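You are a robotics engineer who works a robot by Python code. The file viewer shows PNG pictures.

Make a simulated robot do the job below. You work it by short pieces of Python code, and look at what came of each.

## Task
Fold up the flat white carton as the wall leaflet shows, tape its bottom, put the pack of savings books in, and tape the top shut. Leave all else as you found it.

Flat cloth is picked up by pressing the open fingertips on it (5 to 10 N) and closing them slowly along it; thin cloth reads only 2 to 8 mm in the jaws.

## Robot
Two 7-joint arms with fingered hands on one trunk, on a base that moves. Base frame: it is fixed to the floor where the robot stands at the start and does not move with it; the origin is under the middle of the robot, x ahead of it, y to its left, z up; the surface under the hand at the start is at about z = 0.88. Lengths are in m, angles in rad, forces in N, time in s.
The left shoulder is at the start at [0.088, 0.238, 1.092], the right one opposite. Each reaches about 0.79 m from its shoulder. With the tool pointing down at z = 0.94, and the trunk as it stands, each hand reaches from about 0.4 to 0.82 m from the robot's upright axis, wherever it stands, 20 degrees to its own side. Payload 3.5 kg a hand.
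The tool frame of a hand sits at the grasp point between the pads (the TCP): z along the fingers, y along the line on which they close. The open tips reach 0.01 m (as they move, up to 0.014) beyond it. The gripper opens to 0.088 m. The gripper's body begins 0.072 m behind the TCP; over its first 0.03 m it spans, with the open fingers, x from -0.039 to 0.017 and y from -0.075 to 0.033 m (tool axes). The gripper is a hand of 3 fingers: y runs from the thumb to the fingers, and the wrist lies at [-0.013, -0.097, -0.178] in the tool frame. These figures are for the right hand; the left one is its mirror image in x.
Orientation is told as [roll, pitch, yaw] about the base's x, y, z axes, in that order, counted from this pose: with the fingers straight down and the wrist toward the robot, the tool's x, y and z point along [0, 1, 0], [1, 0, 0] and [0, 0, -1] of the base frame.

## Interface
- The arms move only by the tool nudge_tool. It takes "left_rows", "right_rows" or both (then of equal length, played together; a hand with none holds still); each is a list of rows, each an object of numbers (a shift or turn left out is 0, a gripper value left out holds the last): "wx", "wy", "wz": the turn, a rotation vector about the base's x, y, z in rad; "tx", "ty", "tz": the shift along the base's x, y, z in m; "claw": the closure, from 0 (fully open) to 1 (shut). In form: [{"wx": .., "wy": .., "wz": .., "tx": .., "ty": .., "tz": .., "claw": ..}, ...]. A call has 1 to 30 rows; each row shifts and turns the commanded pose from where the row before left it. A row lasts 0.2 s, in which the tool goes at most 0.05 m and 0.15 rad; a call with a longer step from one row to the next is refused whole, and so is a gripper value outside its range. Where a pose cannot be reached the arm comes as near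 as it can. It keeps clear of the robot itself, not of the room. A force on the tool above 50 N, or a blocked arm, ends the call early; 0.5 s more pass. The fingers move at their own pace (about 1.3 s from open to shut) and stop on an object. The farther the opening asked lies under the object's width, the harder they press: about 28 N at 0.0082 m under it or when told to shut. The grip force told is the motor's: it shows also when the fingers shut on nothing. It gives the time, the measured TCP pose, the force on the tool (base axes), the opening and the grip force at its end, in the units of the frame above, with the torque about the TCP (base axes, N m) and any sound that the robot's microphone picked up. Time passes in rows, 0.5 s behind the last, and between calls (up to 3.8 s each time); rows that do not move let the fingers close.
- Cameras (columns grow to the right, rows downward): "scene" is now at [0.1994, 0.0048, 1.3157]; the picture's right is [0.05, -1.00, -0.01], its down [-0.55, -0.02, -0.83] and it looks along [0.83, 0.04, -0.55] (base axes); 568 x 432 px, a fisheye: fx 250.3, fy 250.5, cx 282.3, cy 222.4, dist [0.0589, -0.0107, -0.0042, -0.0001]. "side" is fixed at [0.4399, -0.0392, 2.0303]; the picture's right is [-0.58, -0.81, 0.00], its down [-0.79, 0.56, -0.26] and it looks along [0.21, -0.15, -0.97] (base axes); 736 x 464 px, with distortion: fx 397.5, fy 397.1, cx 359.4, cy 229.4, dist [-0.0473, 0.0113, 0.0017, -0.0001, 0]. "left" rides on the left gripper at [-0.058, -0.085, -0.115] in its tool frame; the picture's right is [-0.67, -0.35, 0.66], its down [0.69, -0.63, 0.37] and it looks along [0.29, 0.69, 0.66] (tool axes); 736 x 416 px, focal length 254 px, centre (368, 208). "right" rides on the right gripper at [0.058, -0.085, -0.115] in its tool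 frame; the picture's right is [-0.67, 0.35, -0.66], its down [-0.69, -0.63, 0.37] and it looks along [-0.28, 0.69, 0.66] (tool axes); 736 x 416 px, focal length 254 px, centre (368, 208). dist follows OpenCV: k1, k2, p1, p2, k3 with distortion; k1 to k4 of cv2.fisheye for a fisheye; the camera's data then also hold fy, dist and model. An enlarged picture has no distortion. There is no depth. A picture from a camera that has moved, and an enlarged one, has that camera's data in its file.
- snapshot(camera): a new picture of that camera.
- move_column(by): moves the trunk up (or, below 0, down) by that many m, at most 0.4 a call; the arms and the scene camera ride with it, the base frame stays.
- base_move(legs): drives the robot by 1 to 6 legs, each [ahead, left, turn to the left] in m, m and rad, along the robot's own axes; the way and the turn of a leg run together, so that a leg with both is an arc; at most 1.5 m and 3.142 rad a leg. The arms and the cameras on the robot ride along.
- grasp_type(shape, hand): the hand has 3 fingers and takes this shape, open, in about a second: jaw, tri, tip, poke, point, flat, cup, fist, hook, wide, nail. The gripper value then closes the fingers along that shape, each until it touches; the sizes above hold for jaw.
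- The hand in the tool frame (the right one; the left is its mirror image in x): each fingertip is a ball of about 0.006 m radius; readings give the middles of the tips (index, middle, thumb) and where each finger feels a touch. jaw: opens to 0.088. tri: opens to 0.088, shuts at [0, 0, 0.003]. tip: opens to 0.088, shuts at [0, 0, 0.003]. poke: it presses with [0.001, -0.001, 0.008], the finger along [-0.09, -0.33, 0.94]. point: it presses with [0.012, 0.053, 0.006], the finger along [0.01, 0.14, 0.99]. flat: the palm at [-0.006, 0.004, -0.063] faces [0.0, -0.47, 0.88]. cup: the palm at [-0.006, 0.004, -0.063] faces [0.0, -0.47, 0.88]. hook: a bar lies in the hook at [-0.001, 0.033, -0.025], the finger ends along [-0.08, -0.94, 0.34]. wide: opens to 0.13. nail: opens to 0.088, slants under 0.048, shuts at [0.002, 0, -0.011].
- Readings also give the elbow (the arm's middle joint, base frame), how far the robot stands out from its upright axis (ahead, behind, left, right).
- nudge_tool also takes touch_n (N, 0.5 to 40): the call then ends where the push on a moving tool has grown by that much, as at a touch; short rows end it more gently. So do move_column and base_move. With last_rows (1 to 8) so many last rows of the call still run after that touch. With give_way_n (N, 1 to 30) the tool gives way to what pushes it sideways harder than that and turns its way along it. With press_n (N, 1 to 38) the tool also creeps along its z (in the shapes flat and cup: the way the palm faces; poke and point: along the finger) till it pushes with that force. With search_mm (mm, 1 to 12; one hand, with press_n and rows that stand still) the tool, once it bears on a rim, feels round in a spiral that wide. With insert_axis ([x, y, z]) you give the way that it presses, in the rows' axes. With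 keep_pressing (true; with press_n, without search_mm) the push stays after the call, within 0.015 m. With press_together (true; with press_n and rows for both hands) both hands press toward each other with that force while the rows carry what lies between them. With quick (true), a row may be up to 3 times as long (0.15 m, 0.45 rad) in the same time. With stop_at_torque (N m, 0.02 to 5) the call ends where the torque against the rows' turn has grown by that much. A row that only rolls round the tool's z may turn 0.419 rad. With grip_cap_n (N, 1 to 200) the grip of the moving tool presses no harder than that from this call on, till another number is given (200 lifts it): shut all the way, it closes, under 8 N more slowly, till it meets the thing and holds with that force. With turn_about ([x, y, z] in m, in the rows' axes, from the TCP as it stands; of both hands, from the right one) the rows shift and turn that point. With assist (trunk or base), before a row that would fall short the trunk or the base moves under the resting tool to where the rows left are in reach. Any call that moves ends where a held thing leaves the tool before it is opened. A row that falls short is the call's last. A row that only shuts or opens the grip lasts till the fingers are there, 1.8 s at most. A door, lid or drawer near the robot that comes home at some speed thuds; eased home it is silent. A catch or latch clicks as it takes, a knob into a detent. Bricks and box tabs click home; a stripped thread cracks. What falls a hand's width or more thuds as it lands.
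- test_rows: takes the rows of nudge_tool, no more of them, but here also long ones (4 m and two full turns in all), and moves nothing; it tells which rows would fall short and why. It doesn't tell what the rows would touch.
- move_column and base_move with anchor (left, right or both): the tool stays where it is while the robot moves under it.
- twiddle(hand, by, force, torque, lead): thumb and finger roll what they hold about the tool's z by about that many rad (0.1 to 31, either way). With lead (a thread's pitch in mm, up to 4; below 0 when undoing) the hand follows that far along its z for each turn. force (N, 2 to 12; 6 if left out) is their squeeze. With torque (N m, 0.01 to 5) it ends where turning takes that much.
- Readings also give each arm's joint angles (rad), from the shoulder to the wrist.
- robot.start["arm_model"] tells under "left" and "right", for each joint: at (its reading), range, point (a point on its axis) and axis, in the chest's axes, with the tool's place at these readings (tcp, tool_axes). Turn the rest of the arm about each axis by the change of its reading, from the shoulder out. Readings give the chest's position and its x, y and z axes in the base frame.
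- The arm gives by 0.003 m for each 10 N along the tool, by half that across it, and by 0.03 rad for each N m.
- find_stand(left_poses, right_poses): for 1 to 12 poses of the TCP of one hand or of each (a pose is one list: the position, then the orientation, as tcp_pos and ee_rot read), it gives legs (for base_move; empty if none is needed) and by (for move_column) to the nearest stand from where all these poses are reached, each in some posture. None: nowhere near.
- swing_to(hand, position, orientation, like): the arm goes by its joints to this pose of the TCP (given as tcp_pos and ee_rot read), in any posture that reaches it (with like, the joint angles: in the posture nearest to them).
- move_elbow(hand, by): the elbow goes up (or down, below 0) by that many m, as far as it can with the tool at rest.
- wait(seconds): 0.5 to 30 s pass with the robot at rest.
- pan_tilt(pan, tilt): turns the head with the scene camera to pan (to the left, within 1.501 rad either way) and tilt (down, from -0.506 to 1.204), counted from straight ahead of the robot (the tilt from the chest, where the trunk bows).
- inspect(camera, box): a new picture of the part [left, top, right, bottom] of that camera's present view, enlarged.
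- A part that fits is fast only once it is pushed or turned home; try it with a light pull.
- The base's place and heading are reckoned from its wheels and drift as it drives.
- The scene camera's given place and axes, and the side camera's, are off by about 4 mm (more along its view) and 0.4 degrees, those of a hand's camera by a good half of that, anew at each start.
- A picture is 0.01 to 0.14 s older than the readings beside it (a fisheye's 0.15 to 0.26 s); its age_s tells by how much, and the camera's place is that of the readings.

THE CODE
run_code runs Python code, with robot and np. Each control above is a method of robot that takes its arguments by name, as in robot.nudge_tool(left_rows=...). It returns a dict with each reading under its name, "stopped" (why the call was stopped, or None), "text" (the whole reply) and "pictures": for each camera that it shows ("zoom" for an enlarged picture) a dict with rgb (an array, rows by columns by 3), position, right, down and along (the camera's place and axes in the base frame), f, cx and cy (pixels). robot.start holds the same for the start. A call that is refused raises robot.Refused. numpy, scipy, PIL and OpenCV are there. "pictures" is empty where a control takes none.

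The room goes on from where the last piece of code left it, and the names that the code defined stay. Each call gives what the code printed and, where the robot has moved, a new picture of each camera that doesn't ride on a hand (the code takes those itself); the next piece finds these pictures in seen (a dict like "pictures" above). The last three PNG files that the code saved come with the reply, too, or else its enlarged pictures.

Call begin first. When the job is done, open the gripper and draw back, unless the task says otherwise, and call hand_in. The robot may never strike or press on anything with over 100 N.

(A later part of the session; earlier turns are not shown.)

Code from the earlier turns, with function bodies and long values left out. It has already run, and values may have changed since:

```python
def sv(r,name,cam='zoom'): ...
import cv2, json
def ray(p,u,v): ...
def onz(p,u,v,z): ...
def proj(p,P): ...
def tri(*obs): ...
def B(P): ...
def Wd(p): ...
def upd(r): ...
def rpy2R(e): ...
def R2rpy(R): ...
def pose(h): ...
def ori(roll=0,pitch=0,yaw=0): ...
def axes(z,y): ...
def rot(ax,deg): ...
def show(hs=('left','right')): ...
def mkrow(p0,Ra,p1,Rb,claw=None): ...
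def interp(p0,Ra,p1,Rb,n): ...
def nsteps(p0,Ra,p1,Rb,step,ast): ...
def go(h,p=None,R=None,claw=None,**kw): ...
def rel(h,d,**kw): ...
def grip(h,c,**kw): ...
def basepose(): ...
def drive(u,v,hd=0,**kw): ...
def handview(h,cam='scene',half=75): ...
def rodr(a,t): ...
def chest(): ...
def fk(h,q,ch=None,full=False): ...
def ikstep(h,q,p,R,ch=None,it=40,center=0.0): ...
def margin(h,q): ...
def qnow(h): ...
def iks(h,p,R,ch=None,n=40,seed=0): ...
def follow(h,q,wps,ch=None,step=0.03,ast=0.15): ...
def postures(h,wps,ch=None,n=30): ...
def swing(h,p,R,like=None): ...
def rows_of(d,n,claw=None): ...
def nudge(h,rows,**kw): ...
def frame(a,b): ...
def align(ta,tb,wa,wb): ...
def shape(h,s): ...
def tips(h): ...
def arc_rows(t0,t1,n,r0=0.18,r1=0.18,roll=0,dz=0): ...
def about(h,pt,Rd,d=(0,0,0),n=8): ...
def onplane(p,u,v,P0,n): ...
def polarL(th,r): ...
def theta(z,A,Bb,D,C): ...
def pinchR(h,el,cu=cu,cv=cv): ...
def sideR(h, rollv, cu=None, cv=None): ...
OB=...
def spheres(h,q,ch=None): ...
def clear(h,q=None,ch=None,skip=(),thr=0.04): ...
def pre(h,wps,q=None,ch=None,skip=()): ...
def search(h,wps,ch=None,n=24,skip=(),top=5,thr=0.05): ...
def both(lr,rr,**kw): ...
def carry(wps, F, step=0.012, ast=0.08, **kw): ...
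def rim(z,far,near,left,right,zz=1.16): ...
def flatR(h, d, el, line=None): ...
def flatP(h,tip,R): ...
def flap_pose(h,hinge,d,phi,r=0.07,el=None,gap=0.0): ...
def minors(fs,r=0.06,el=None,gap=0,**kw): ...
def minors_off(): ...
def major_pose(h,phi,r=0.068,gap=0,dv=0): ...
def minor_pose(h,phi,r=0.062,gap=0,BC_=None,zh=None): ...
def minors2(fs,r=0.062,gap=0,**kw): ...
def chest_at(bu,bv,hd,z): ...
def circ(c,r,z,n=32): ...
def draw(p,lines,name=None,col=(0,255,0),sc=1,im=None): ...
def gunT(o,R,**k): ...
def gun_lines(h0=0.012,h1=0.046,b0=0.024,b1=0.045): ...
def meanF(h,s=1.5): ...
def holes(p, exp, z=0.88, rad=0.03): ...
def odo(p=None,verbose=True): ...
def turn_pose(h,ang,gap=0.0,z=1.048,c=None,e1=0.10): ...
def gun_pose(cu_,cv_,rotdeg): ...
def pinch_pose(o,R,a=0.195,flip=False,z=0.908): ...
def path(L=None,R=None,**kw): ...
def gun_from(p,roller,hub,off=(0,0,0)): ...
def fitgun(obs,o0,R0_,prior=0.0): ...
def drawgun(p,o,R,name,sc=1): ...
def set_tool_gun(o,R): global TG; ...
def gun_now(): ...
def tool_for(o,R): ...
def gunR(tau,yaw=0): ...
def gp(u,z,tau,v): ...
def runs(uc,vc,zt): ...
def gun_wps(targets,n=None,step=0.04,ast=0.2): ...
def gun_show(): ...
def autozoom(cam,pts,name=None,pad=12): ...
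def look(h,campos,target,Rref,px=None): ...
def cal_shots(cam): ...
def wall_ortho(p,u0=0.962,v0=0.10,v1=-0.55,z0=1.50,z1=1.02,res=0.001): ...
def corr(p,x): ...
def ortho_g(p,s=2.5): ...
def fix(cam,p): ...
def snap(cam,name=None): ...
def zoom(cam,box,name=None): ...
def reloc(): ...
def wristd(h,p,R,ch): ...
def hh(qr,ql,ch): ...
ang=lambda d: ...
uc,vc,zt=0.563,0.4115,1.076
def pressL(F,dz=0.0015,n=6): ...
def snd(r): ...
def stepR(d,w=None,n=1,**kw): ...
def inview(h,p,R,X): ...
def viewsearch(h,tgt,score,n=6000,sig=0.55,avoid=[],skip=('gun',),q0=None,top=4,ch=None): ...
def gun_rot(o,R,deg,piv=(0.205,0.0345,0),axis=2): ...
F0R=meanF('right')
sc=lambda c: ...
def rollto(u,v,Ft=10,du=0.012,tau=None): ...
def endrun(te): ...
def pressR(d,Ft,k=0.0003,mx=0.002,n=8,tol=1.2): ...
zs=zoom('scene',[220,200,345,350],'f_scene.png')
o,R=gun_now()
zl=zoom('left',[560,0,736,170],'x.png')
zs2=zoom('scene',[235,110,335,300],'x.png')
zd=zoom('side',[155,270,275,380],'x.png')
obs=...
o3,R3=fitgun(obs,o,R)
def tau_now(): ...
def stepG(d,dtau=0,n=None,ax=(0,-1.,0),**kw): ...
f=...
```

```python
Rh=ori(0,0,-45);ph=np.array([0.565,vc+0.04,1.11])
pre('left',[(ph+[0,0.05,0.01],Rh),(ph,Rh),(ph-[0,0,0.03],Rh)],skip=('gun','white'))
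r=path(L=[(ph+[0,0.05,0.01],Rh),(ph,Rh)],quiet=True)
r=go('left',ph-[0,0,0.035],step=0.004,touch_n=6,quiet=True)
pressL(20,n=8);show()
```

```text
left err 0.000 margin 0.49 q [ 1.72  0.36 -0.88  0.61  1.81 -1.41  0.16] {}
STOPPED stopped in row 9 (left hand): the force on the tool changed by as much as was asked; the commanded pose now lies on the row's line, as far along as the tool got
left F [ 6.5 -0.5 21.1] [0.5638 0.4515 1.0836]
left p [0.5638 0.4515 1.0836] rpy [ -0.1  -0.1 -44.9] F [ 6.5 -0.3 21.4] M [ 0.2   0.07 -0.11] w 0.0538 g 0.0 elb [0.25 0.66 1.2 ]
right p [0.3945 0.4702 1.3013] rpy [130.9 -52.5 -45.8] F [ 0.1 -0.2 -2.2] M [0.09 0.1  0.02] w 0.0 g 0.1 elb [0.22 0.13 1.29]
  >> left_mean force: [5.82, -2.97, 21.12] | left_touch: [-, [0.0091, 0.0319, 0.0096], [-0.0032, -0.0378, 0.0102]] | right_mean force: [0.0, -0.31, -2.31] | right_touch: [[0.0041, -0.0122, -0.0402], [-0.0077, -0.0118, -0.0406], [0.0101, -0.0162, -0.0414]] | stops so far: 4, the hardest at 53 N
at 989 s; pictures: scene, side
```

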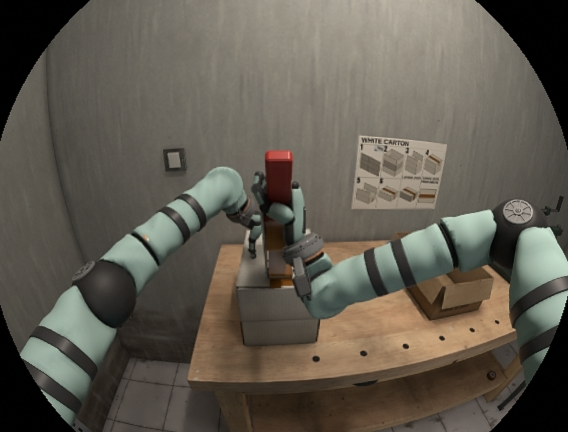

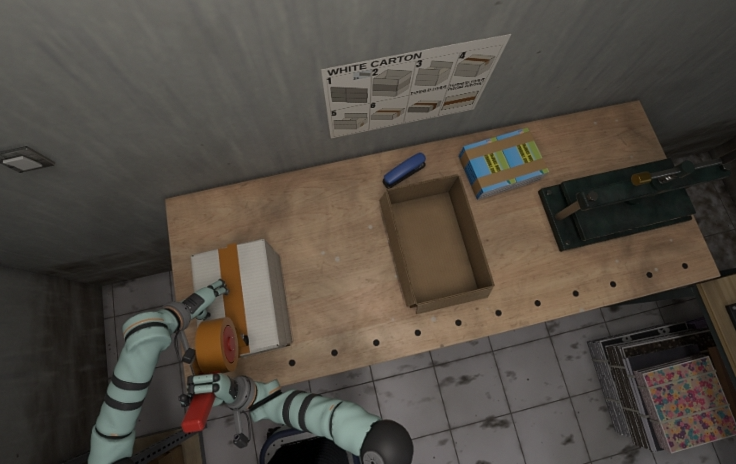

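```python
def gun_tilt(o,dt):
    o0,R0_=gun_now();return tool_for(np.array(o,float),rodr(np.array([0,-1.,0]),np.radians(dt))@R0_)
w=[gun_tilt([0.43,0.415,1.083],8),gun_tilt([0.415,0.415,1.07],38),gun_tilt([0.418,0.415,1.015],38),gun_tilt([0.41,0.415,1.015],-5)]
pre('right',w,skip=('gun','white'));path(R=w,test=True,step=0.05,ast=0.15)
print(robot.start['arm_model']['right'])
```

```text
right err 0.000 margin 0.55 q [ 1.72  0.82 -1.72  1.96  1.48  1.73 -0.2 ] {}
every row is in reach
right fingertips at the last pose, as now bent (base frame): [[0.491, 0.274, 1.216], [0.499, 0.27, 1.208], [0.499, 0.281, 1.252]]
{'at': [1.98112, 1.25262, -1.4851, 2.00259, -2.2705, 1.48039, -2.29633], 'range': [[-1.15192, 2.96706], [-0.40143, 2.56563], [-2.56563, 2.56563], [0.03491, 2.51327], [-2.86234, 2.86234], [-2.86234, 2.86234], [-3.00197, 3.00197]], 'point': [[0.036, -0.1733, 0.0006], [0.0541, -0.2325, 0.0272], [0.102, -0.2967, 0.0691], [0.2342, -0.427, 0.173], [0.2953, -0.3546, 0.188], [0.3775, -0.1785, 0.1885], [0.4191, -0.1785, 0.1525]], 'axis': [[-0.001, -0.9554, 0.2953], [0.4019, -0.2707, -0.8747], [0.5299, -0.7104, 0.4633], [-0.4644, 0.2141, 0.8594], [0.4227, 0.9063, 0.0026], [-0.0451, 0.5753, -0.8167], [0.7562, -0.0001, -0.6543]], 'slides': [False, False, False, False, False, False, False], 'tcp': [0.5096, -0.1658, 0.035], 'tool_axes': [[0.0009, 1.0, 0.0009], [0.9777, -0.0011, 0.2102], [0.2102, 0.0007, -0.9777]]}
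at 989 s; pictures: scene, side
```

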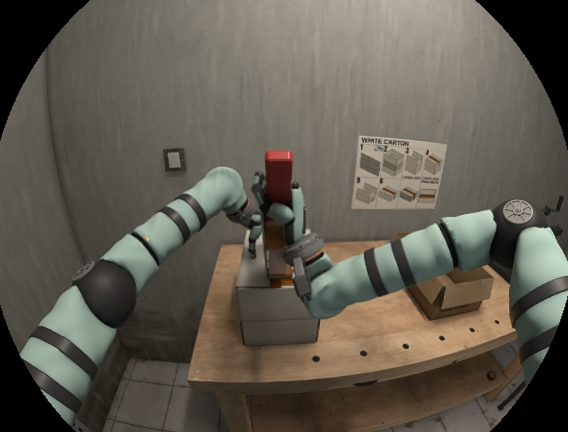

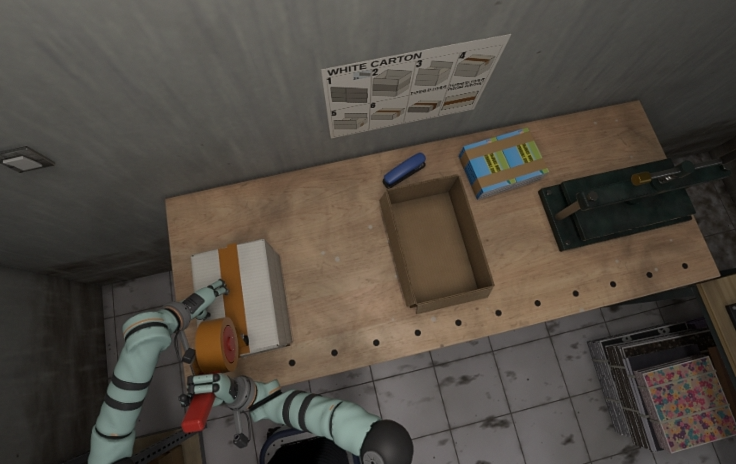

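```python
f=stepG([0,0,-0.002]);f=stepG([0,0,-0.001])
for i in range(14):
    th=np.degrees(np.arctan2(-f[0],f[2]))
    if th>22 and np.hypot(f[0],f[2])>2.5: break
    f=stepG([-0.003,0,float(np.clip((f[2]-5)*0.0004,-0.0015,0.0015))])
    if gun_now()[0][0]<0.418: break
```

```text
[0.4593 0.4153 1.0811] tau 32 F [-0.5  0.1  4.1] M [ 0.02  0.01 -0.02] L [ 6.3 -0.5 19.3] [] 
[0.4597 0.4161 1.0817] tau 32 F [-0.5  0.7  5.4] M [-0.07 -0.04 -0.02] L [ 6.7 -0.2 20. ] [] 
[0.4578 0.4152 1.0802] tau 32 F [ 0.3 -0.1  3.3] M [-0.03 -0.11  0.04] L [ 6.7 -0.7 18.1] [] 
[0.4549 0.4133 1.0809] tau 32 F [ 0.2 -0.1  4.5] M [-0.05 -0.17  0.01] L [ 5.1 -0.2 18.5] [] 
[0.4521 0.4144 1.0798] tau 32 F [-0.   0.1  4.9] M [-0.07 -0.14  0.04] L [ 5.3 -0.7 21. ] [] 
[0.448  0.4136 1.0791] tau 32 F [0.4 0.2 4.7] M [-0.05 -0.24  0.04] L [ 3.2 -0.5 19.1] ['heard: rip'] 
[0.446  0.4139 1.0802] tau 32 F [0.3 0.2 4.1] M [-0.02 -0.2   0.01] L [ 4.   0.1 18.4] [] 
[0.4419 0.4155 1.0782] tau 32 F [0.2 0.4 4.8] M [-0.02 -0.2   0.03] L [ 3.3 -0.1 20. ] [] 
[0.4388 0.4159 1.0793] tau 32 F [0.4 0.1 4.4] M [-0.03 -0.15  0.04] L [ 2.5 -0.1 18.6] [] 
[0.4367 0.4156 1.0791] tau 32 F [ 0.2 -0.1  4.3] M [-0.03 -0.23  0.05] L [ 4.1  0.4 19. ] [] 
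[0.4343 0.4145 1.0792] tau 32 F [0.5 0.1 4.2] M [ 0.   -0.18  0.04] L [ 2.2 -0.8 19.5] [] 
[0.4311 0.4136 1.0791] tau 32 F [0.1 0.2 4.8] M [-0.06 -0.21  0.03] L [ 2.6  0.1 19.1] [] 
[0.4267 0.4142 1.0781] tau 32 F [-0.   0.2  5.5] M [-0.06 -0.22  0.02] L [ 2.8 -1.2 19. ] [] 
[0.4252 0.4145 1.0789] tau 32 F [ 0.  -0.2  4.8] M [-0.04 -0.22  0.  ] L [ 4.  -0.1 20. ] [] 
[0.4184 0.4155 1.0767] tau 31 F [-0.4  0.2  0.9] M [ 0.21  0.24 -0.02] L [ 2.8 -0.2 19.2] [] 
[0.4191 0.4148 1.0747] tau 32 F [ 0.   0.1 -0.2] M [0.22 0.34 0.02] L [ 2.7 -0.1 19. ] []
at 1007 s; pictures: scene, side
```

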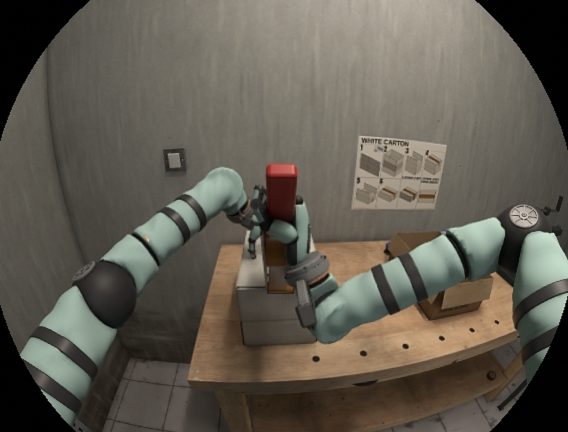

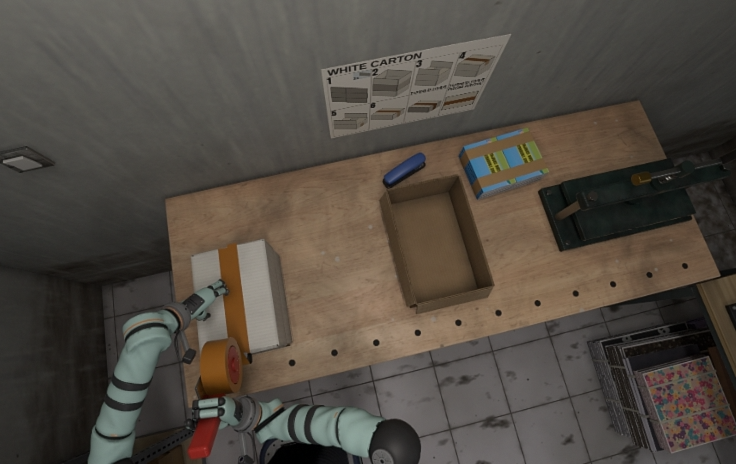

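```python
f=stepG([-0.003,0,0])
for i in range(5):
    f=stepG([0,0,0],7.6)
    if np.linalg.norm(f)>4: f=stepG([-0.002,0,0])
print(qnow('right').round(2),clear('right',skip=('gun',)))
zs=zoom('scene',[220,200,345,350],'f_scene.png')
zd=zoom('side',[165,310,295,464],'f_side.png')
```

```text
[0.4166 0.4163 1.0752] tau 32 F [-0.3 -0.3  0.1] M [ 0.2   0.23 -0.02] L [ 1.4  1.1 18.8] [] 
[0.4148 0.4153 1.0746] tau 39 F [-0.1  0.3 -0.3] M [ 0.2   0.27 -0.03] L [ 1.7  1.1 19.7] [] 
[0.4155 0.4162 1.0733] tau 47 F [-0.3 -0.1  0.2] M [ 0.22  0.32 -0.03] L [ 1.6  0.4 18.7] [] 
[0.4149 0.4161 1.0741] tau 55 F [ 0.  -0.2 -0.1] M [0.18 0.32 0.  ] L [ 1.5  0.6 18. ] [] 
[0.4154 0.4151 1.0741] tau 62 F [-0.2 -0.   0.3] M [ 0.22  0.36 -0.01] L [ 1.6  0.1 19. ] [] 
[0.4143 0.416  1.0741] tau 70 F [-0.3 -0.1  0. ] M [ 0.22  0.41 -0.01] L [ 2.8 -0.6 18.2] [] 
[ 1.68  0.8  -1.78  2.    0.66  1.93 -0.68] {}
at 1016 s; pictures: scene, side, f_scene.png, f_side.png
```

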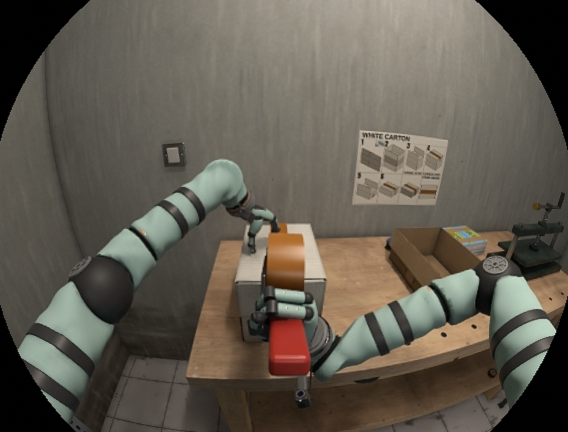

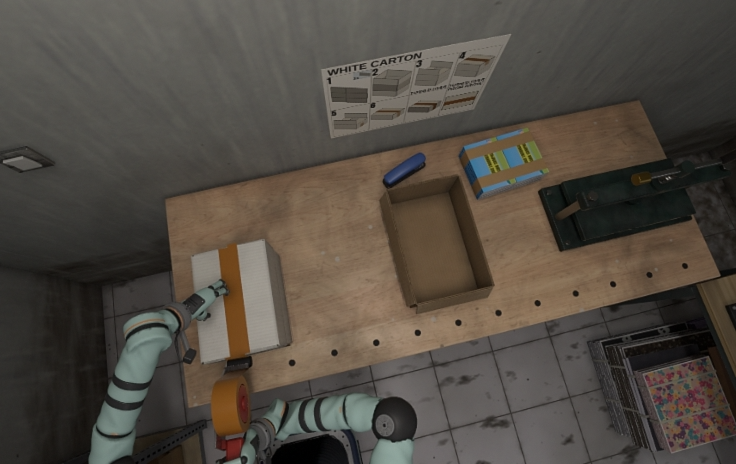

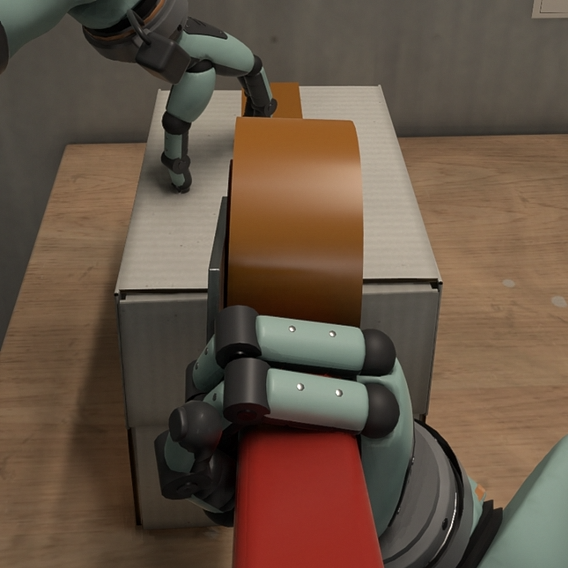

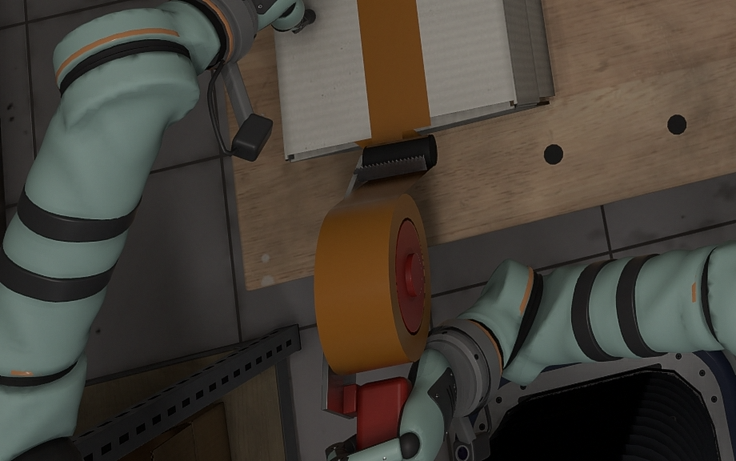

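```python
f=stepG([0,0,-0.006])
for i in range(12):
    if -f[0]>6: break
    f=stepG([0.002 if -f[0]<3 else 0.001,0,0])
zd=zoom('side',[195,325,285,405],'f_side.png')
```

```text
[0.4151 0.4153 1.0685] tau 70 F [-0.3 -0.  -0.2] M [0.18 0.4  0.03] L [ 1.6  0.6 20.5] [] 
[0.4178 0.4158 1.0679] tau 70 F [-0.3 -0.1 -0. ] M [ 0.19  0.4  -0.01] L [ 1.7 -0.3 18.6] [] 
[0.4183 0.4151 1.0681] tau 70 F [-0.7  0.1  0.9] M [ 0.22  0.43 -0.04] L [ 2.2 -0.3 18.6] [] 
[0.4185 0.4147 1.0686] tau 70 F [-4.1 -0.1  2. ] M [ 0.13  0.53 -0.22] L [ 3.3  0.4 19.2] ['heard: rip'] 
[0.4198 0.4148 1.0688] tau 70 F [-7.4  0.1  4. ] M [ 0.08  0.56 -0.3 ] L [ 4.5 -0.1 18.6] ['heard: rip']
at 1021 s; pictures: scene, side, f_side.png
```

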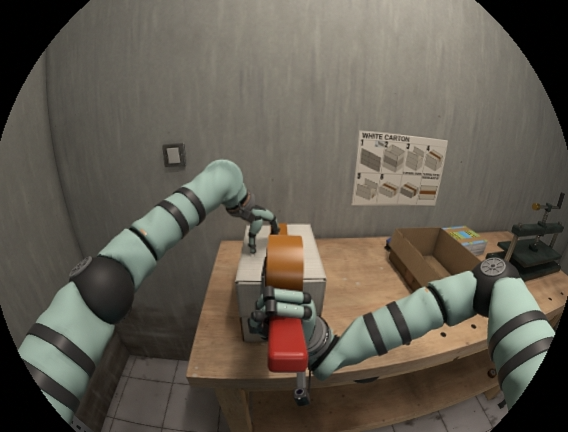

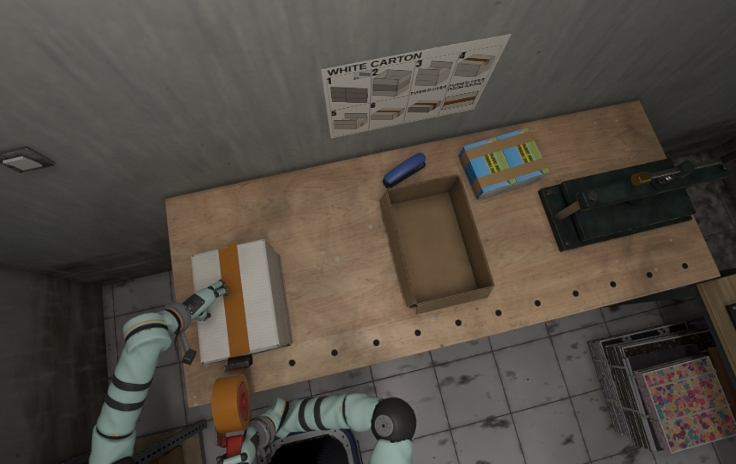

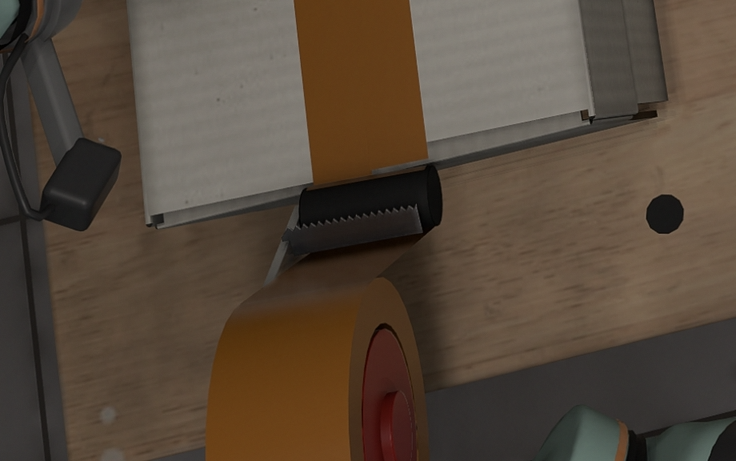

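```python
for i in range(16):
    f=stepG([float(np.clip((7+f[0])*0.00025,-0.001,0.001)),0,-0.004])
    if gun_now()[0][2]<1.014 or np.linalg.norm(f)>16: break
zd=zoom('side',[195,325,285,405],'f_side.png')
```

```text
[0.4177 0.4148 1.0664] tau 70 F [-11.    0.3   6.8] M [-0.02  0.5  -0.42] L [ 6.2 -0.5 17.2] [] 
[0.4156 0.4131 1.0645] tau 70 F [-12.2   0.2   8.2] M [-0.09  0.34 -0.46] L [ 5.8 -0.5 18.4] [] 
[0.4202 0.4133 1.0547] tau 69 F [-9.8 -0.1  5.9] M [ 0.2   0.73 -0.12] L [ 0.5 -0.5 18.4] [] 
[0.4204 0.4162 1.0522] tau 69 F [-1.5 -0.  -0. ] M [ 0.19  0.65 -0.09] L [-5.2  0.3 17.6] [] 
[0.419  0.4143 1.0479] tau 69 F [-2.  -0.1 -0.2] M [ 0.25  0.66 -0.04] L [-6.   1.1 18.3] [] 
[0.42   0.4147 1.0438] tau 69 F [-3.  -0.3 -0.1] M [ 0.19  0.72 -0.14] L [-5.1  0.1 17.4] [] 
[0.4215 0.4142 1.0384] tau 69 F [-3.8 -0.2  0.2] M [ 0.17  0.88 -0.19] L [-2.5  0.3 18.3] ['heard: rip'] 
[0.4219 0.414  1.0343] tau 69 F [-4.5 -0.3  0.4] M [ 0.19  0.94 -0.21] L [ 0.8  0.5 17.9] ['heard: rip'] 
[0.421  0.4143 1.0302] tau 69 F [-4.4  0.1  0.4] M [ 0.16  0.9  -0.19] L [ 1.8  0.1 18.6] [] 
[0.4233 0.4151 1.0259] tau 69 F [-5.1 -0.3  0. ] M [ 0.17  0.96 -0.23] L [ 2.8  0.2 19.1] [] 
[0.4234 0.4156 1.0222] tau 69 F [-4.9 -0.   0.3] M [ 0.18  0.98 -0.23] L [ 3.4  0.2 18.6] [] 
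[0.422  0.4151 1.0194] tau 69 F [-5.2 -0.2  0.3] M [ 0.18  0.98 -0.19] L [ 2.9 -0.7 18.6] [] 
[0.4234 0.4142 1.0137] tau 69 F [-5.5 -0.   0.4] M [ 0.16  1.01 -0.29] L [ 3.6  0.2 18.3] []
at 1040 s; pictures: scene, side, f_side.png
```

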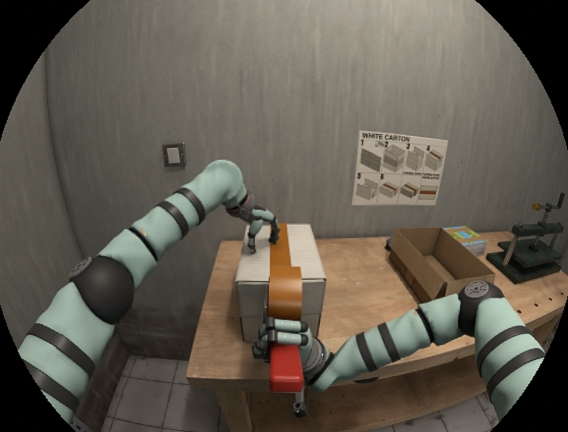

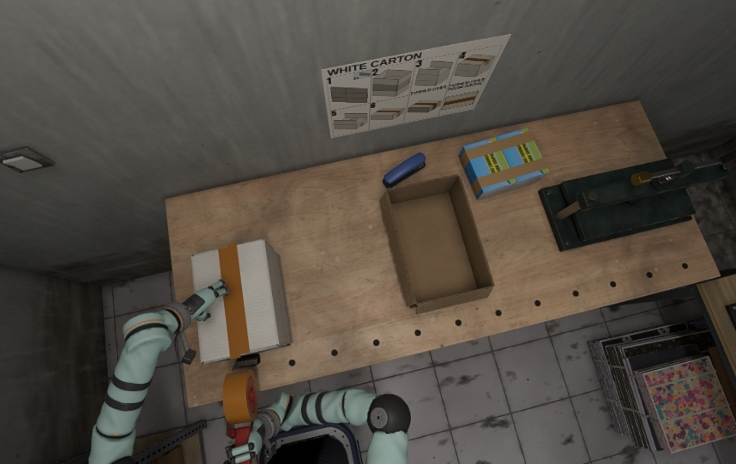

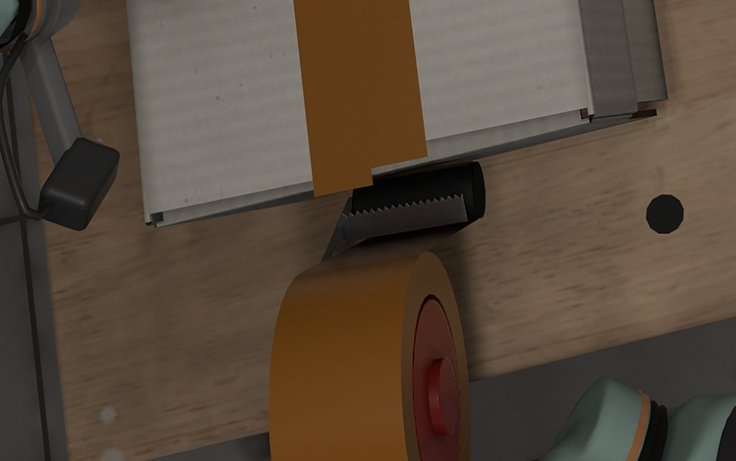

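```python
f=stepG([-0.004,0,0])
for i in range(9):
    f=stepG([float(np.clip((2.5+f[0])*0.0005,-0.003,0.0)),0,0],-5)
    if np.linalg.norm(f)>10: break
zd=zoom('side',[195,325,285,405],'f_side.png')
```

```text
[0.4211 0.4151 1.0148] tau 70 F [-2.2 -0.2 -0.4] M [ 0.18  0.71 -0.1 ] L [ 1.7 -0.5 19. ] [] 
[0.4223 0.4159 1.0145] tau 65 F [-1.9 -0.1 -0.1] M [ 0.21  0.66 -0.08] L [ 0.7 -0.6 19.4] [] 
[0.4215 0.4151 1.0155] tau 60 F [-1.8  0.  -0. ] M [ 0.18  0.72 -0.1 ] L [ 2.3  0.8 18.8] [] 
[0.4223 0.416  1.0155] tau 55 F [-2.2  0.2  0.1] M [ 0.22  0.67 -0.03] L [ 1.3  0.2 18.8] [] 
[0.422  0.4151 1.0171] tau 50 F [-1.9  0.2  0.1] M [ 0.23  0.62 -0.08] L [ 1.4 -0.1 18.8] [] 
[0.4221 0.4149 1.0156] tau 45 F [-2.2 -0.2  0.2] M [ 0.21  0.62 -0.05] L [ 1.7  0.8 19.8] [] 
[0.4213 0.4146 1.0163] tau 40 F [-3.1  0.6  0.6] M [ 0.25  0.81 -0.08] L [ 0.8 -0.1 19. ] ['heard: snap'] 
[0.4178 0.4146 1.0164] tau 34 F [-8.6  0.5  6.5] M [ 0.07  1.04 -0.24] L [ 4.3  0.4 18.5] []
at 1050 s; pictures: scene, side, f_side.png
```

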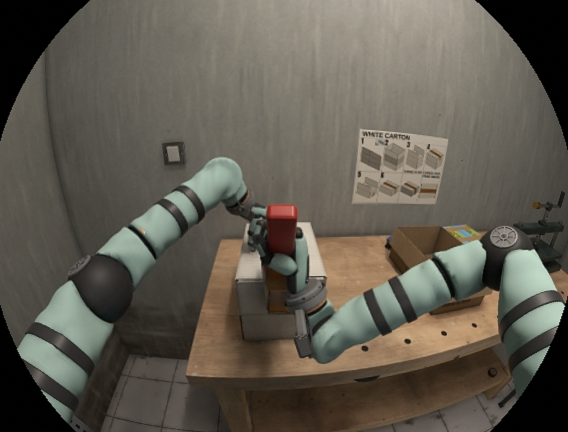

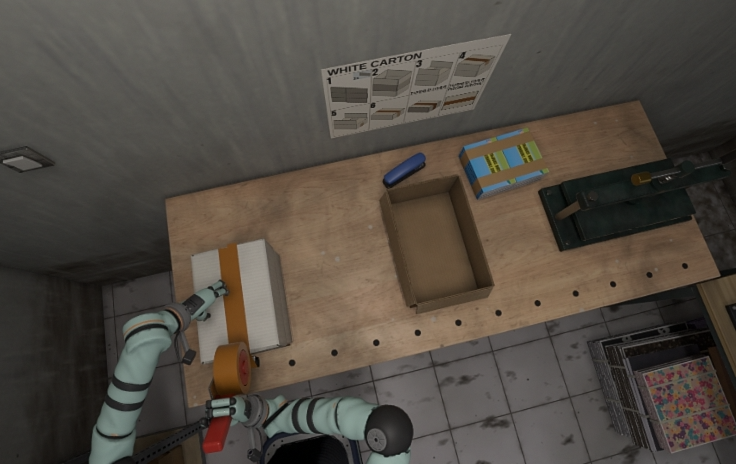

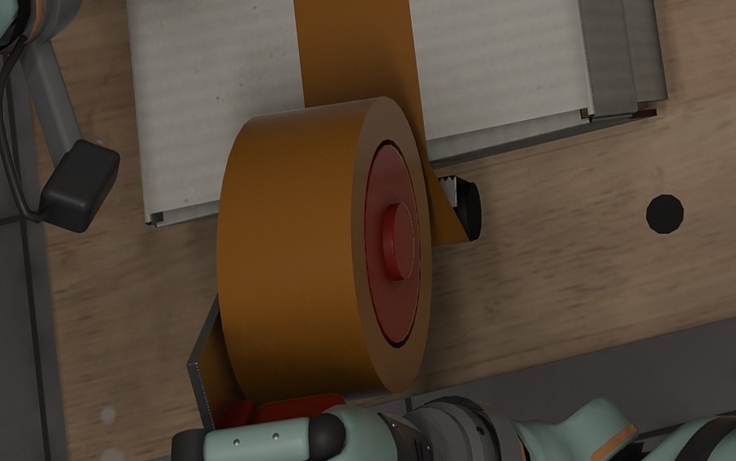

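```python
f=stepG([-0.012,0,0],3)
f=stepG([-0.02,0,0.01],-10)
r=rel('left',[0,0,0.03],step=0.006,quiet=True)
o,R=gun_now()
w=gun_wps([([0.40,0.25,1.10],gunR(5))])
pre('right',w,skip=('gun',));r=path(R=w);print(snd(r))
zs=zoom('scene',[220,200,345,350],'f_scene.png')
zd=zoom('side',[170,230,310,375],'f_side.png')
```

```text
[0.411  0.4141 1.0153] tau 38 F [-0.1  0.2 -0. ] M [0.22 0.26 0.01] L [ 0.7  0.4 18.8] [] 
[0.3896 0.4166 1.0256] tau 28 F [-0.3  0.3  0.1] M [0.22 0.15 0.02] L [ 0.2  0.4 20.4] [] 
right err 0.000 margin 0.40 q [ 2.06  1.4  -1.9   2.02  1.95  1.12  0.59] {}
right p [0.4398 0.297  1.3257] rpy [110.8 -30.3 -31.5] F [ 0.  -0.1 -4. ] M [ 0.22  0.02 -0.02] w 0.0 g 0.0 elb [ 0.12 -0.    1.32]
  >> right_touch: [[0.005, -0.0114, -0.0402], [-0.0079, -0.0118, -0.0411], [0.0092, -0.0155, -0.0423]] | right joints allow a turn about the tool's z of: [2.269, -6.283] | stops so far: 4, the hardest at 53 N
[]
at 1059 s; pictures: scene, side, f_scene.png, f_side.png
```

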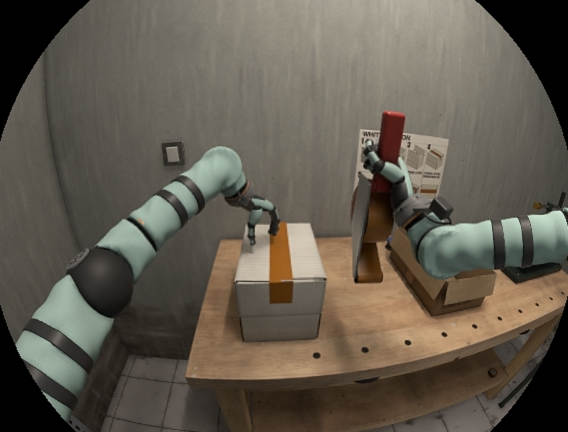

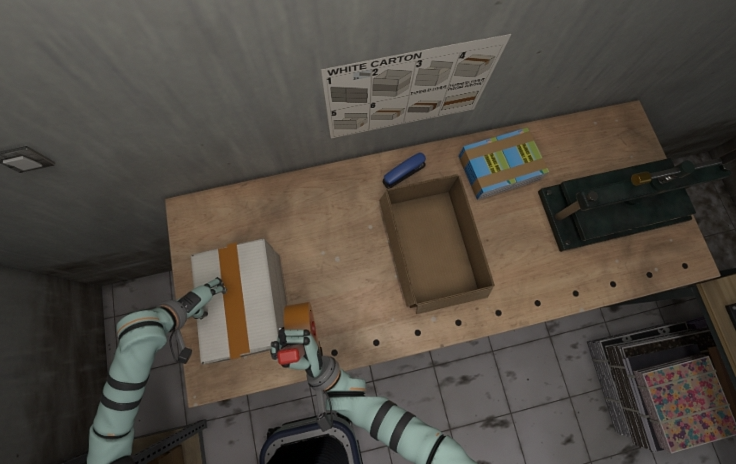

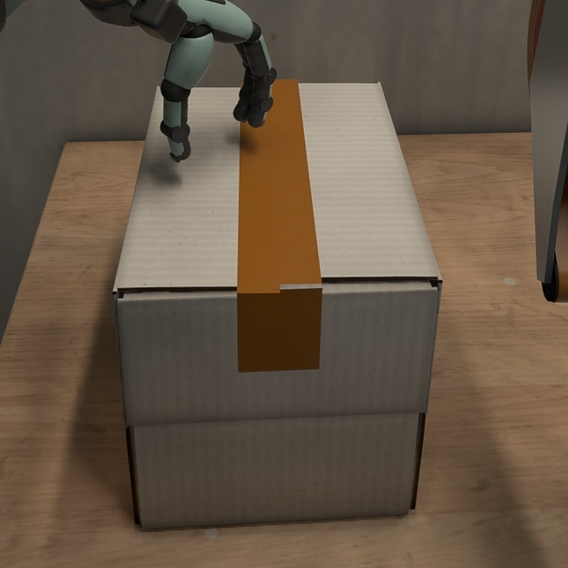

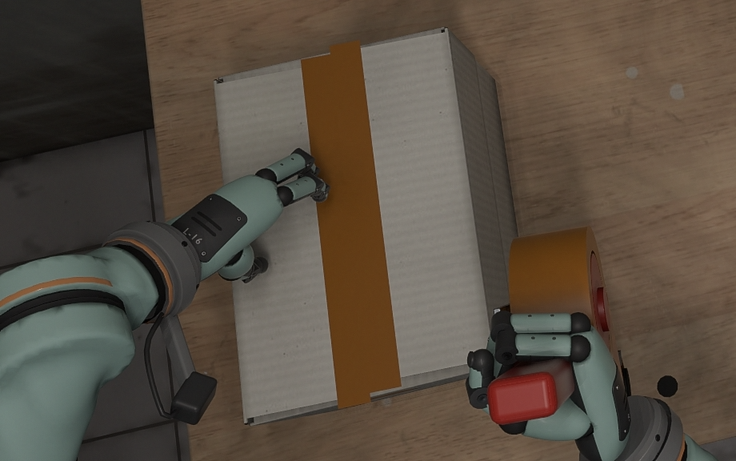

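```python
w=gun_wps([([0.47,0.30,1.13],gunR(-12))]);pre('right',w,skip=('gun',))
wl=[(np.array([0.50,0.52,1.16]),ori(0,0,-45))];pre('left',wl,skip=('gun',))
r=path(R=w,quiet=True);r=path(L=wl,quiet=True)
r=drive(0.08,0.46,0);reloc()
r=upd(robot.pan_tilt(pan=-0.1,tilt=0.45))
w=gun_wps([([0.74,0.41,1.12],gunR(-12)),([0.735,0.41,1.02],gunR(-12))]);pre('right',w,skip=('gun',))
wl=[(np.array([0.62,0.60,1.14]),ori(-10,0,-45))];pre('left',wl,skip=('gun',))
show();gun_show()
```

```text
right err 0.000 margin 0.47 q [ 2.13  1.04 -1.92  1.48  2.32  0.68  0.9 ] {}
left err 0.000 margin 0.80 q [ 1.69  0.74 -0.81  1.19  1.99 -1.68  0.53] {}
base [ 0.0775  0.4596 -0.    ] None
reloc [2, 3, 4] shift at work place [-0.0011 -0.0004] deg 0.29 max res 1.0 mm
right err 0.000 margin 0.50 q [ 1.78  0.57 -1.69  0.93  2.07  0.66  0.97] {'white': (0.022, 0)}
left err 0.000 margin 0.68 q [ 1.46  1.03 -0.73  1.57  2.18 -1.64  0.63] {}
left p [0.6957 0.5377 1.1601] rpy [ -0.1   0.  -45.5] F [ 0.7  0.3 -0.3] M [ 0.04 -0.01  0.03] w 0.0534 g 0.1 elb [0.43 0.78 1.21]
right p [0.7694 0.3639 1.3344] rpy [101.6 -15.5 -28.1] F [ 0.2 -0.4 -3.6] M [ 0.22 -0.08 -0.01] w 0.0 g 0.0 elb [0.37 0.11 1.34]
  >> right_touch: [[0.0037, -0.0122, -0.0391], [-0.0078, -0.0108, -0.0417], [0.0102, -0.0163, -0.0419]] | stops so far: 4, the hardest at 53 N
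gun roller [0.6644 0.3169 1.1301] tau -12.0 c [0.007 1.    0.001]
at 1066 s; pictures: scene, side
```

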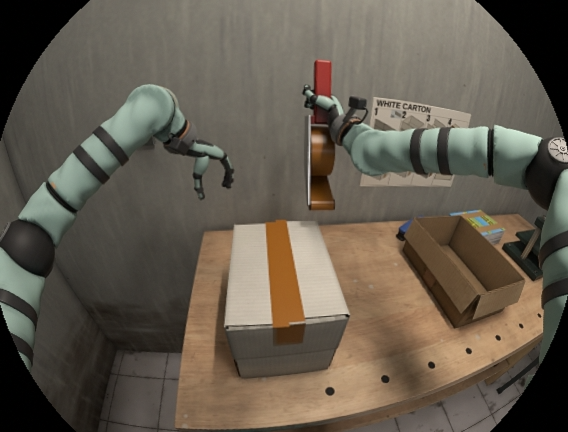

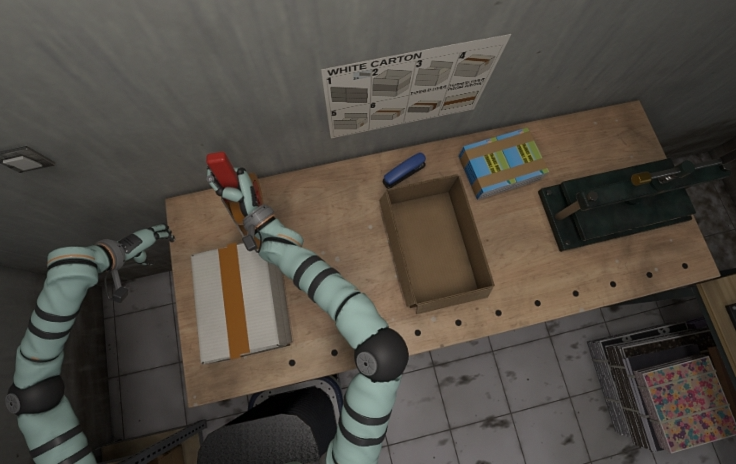

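```python
r=path(L=wl,quiet=True)
w=gun_wps([([0.735,0.41,1.12],gunR(-18)),([0.73,0.41,1.028],gunR(-18))]);pre('right',w,skip=('gun',))
r=path(R=w,step=0.02,quiet=True);F0R=meanF('right');print(F0R)
for i in range(9):
    f=stepG([-0.01,0,0],n=4)
    if np.linalg.norm(f)>2.5: break
zs=zoom('scene',[195,205,385,415],'f_scene.png')
```

```text
right err 0.000 margin 0.50 q [ 1.8   0.54 -1.72  0.85  2.16  0.52  1.07] {'white': (0.034, 0)}
[-0.1365 -0.0887 -4.14  ]
[0.7168 0.4102 1.0295] tau -18 F [-0.3  0.5 -0.1] M [ 0.19 -0.14  0.  ] L [-0.1  0.4  0.1] [] 
[0.7065 0.4082 1.0307] tau -18 F [-0.   0.  -0.1] M [ 0.22 -0.16  0.  ] L [-0.2  0.   0.3] [] 
[0.696  0.4091 1.0292] tau -18 F [0.8 0.2 0.2] M [ 0.22 -0.2   0.03] L [-0.4  0.2  0.4] [] 
[0.6864 0.4105 1.0301] tau -18 F [ 0.6 -0.1  0.4] M [ 0.15 -0.22  0.01] L [ 0.2 -0.5  0. ] [] 
[0.6779 0.4114 1.03  ] tau -18 F [-0.1  0.3 -0.1] M [ 0.19 -0.19 -0.05] L [-0.8 -0.4  0.7] [] 
[0.668  0.4099 1.0307] tau -18 F [ 0.4  0.  -0.3] M [ 0.23 -0.21  0.  ] L [-0.4  0.1  0.6] [] 
[0.6561 0.411  1.0298] tau -18 F [ 0.6  0.  -0. ] M [ 0.2  -0.19  0.03] L [-0.1 -0.3  0.2] [] 
[0.6478 0.4108 1.0309] tau -18 F [ 0.5 -0.4 -0.1] M [ 0.18 -0.17 -0.02] L [-0.5  0.3  0. ] [] 
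[0.6361 0.4109 1.0305] tau -18 F [ 0.6 -0.1  0. ] M [ 0.21 -0.24  0.05] L [-0.1 -0.2 -0.8] []
at 1088 s; pictures: scene, side, f_scene.png
```

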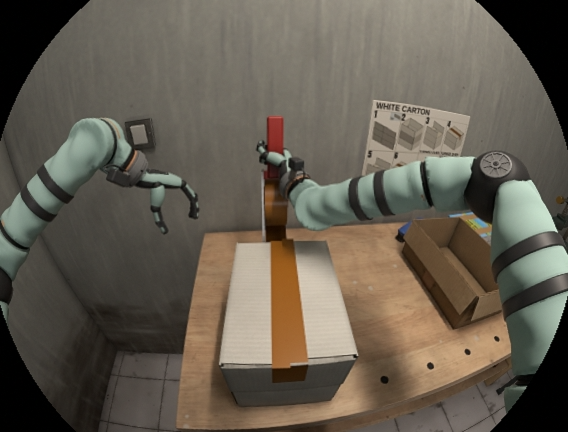

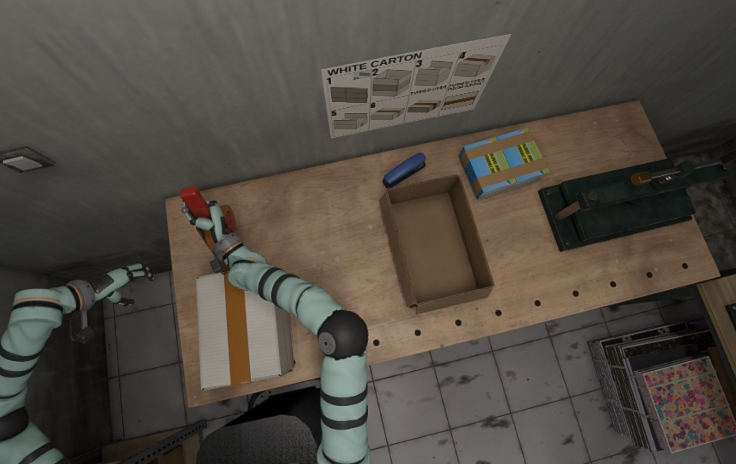

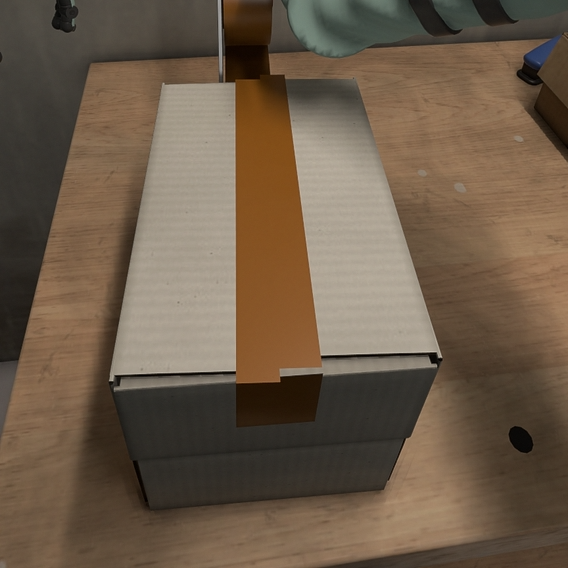

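```python
for k,uv in {'nearL':(110,381),'nearR':(442,356),'farL':(162,84),'farR':(356,80),'seamN':(280,375),'seamF':(261,78)}.items(): print(k,B(onz(zs,*uv,1.073)).round(4))
o,R=gun_now();z2=zoom('scene',[235,110,325,260],'x.png');drawgun(z2,o,R,'f_scene.png')
uc=0.499;uf=uc+0.1325;un=uc-0.1325
OB['white']=([uc-0.133,vc-0.093,0.88],[uc+0.133,vc+0.093,1.078])
for t in (-35,-45,-55):
    print(t,end=' ');pre('right',gun_wps([([uf+0.02,0.41,1.022],gunR(t)),([uf+0.005,0.41,1.022],gunR(t)),([uf+0.005,0.41,1.075],gunR(t))]),skip=('gun',))
for yaw in (-45,-70):
    pre('left',[(np.array([0.50,0.53,1.12]),ori(0,0,yaw)),(np.array([0.49,0.44,1.11]),ori(0,0,yaw)),(np.array([0.49,0.44,1.083]),ori(0,0,yaw))],skip=('gun','white'))
```

```text
nearL [0.3745 0.5098 1.073 ]
nearR [0.3701 0.3261 1.073 ]
farL [0.63   0.4945 1.073 ]
farR [0.622  0.3108 1.073 ]
seamN [0.3688 0.4185 1.073 ]
seamF [0.632  0.4012 1.073 ]
-35 right err 0.000 margin 0.08 q [ 2.1   0.67 -2.08  1.24  2.78  0.48  0.96] {'white': (0.032, 0)}
-45 right err 0.000 margin 0.10 q [ 2.13  0.55 -2.25  1.06  2.76  0.25  1.36] {'white': (0.036, 0)}
-55 right err 0.000 margin 0.08 q [ 2.03  0.5  -2.19  0.87  2.47 -0.04  1.81] {'white': (0.037, 0)}
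left err 0.000 margin 0.36 q [ 1.64  0.8  -1.03  2.1   1.74 -1.59  1.37] {}
left err 0.000 margin 0.49 q [ 1.49  0.76 -0.87  1.99  1.92 -1.53  0.75] {}
at 1088 s; pictures: x.png, f_scene.png
```

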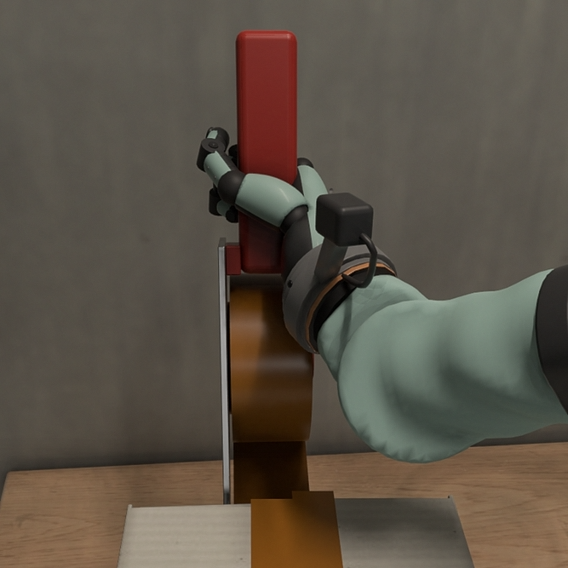

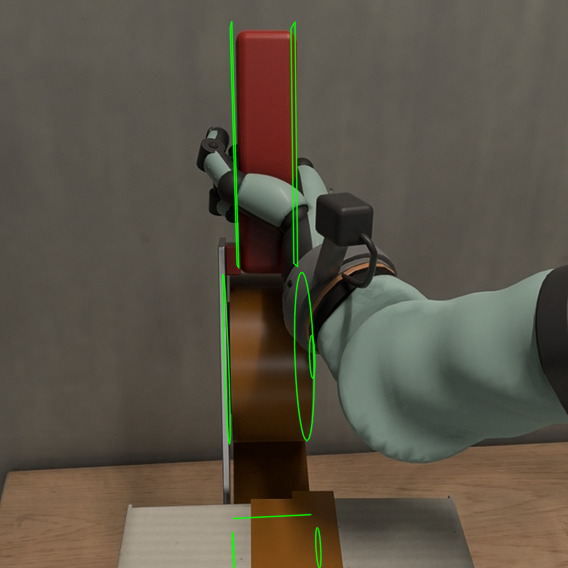

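```python
vf,vn,vc=0.402,0.4185,0.410
f=stepG([0.012,0,0])
Rh=ori(0,0,-75);ph=np.array([0.485,0.425,1.11])
r=path(L=[(ph+[0.01,0.1,0.015],Rh),(ph,Rh)],quiet=True)
r=go('left',ph-[0,0,0.035],step=0.004,touch_n=6,quiet=True)
pressL(18,n=8)
w=gun_wps([([uf+0.025,vf,1.024],gunR(-42,-2))])
path(R=w,test=True)
pre('right',w,skip=('gun',));print(qnow('right').round(2))
```

```text
[0.6487 0.4105 1.0299] tau -18 F [0.3 0.3 0. ] M [ 0.17 -0.13 -0.01] L [-0.  -0.2 -0.2] [] 
STOPPED stopped in row 9 (left hand): the force on the tool changed by as much as was asked; the commanded pose now lies on the row's line, as far along as the tool got
left F [-1.   0.2 18.1] [0.4846 0.425  1.0844]
every row is in reach
right fingertips at the last pose, as now bent (base frame): [[0.919, 0.069, 1.155], [0.916, 0.07, 1.144], [0.955, 0.061, 1.164]]
right err 0.000 margin 0.10 q [ 1.92  0.56 -2.05  0.97  2.76  0.32  1.08] {'white': (0.038, 0)}
[ 2.04  0.72 -2.06  1.43  2.41  0.95  0.81]
at 1102 s; pictures: scene, side
```

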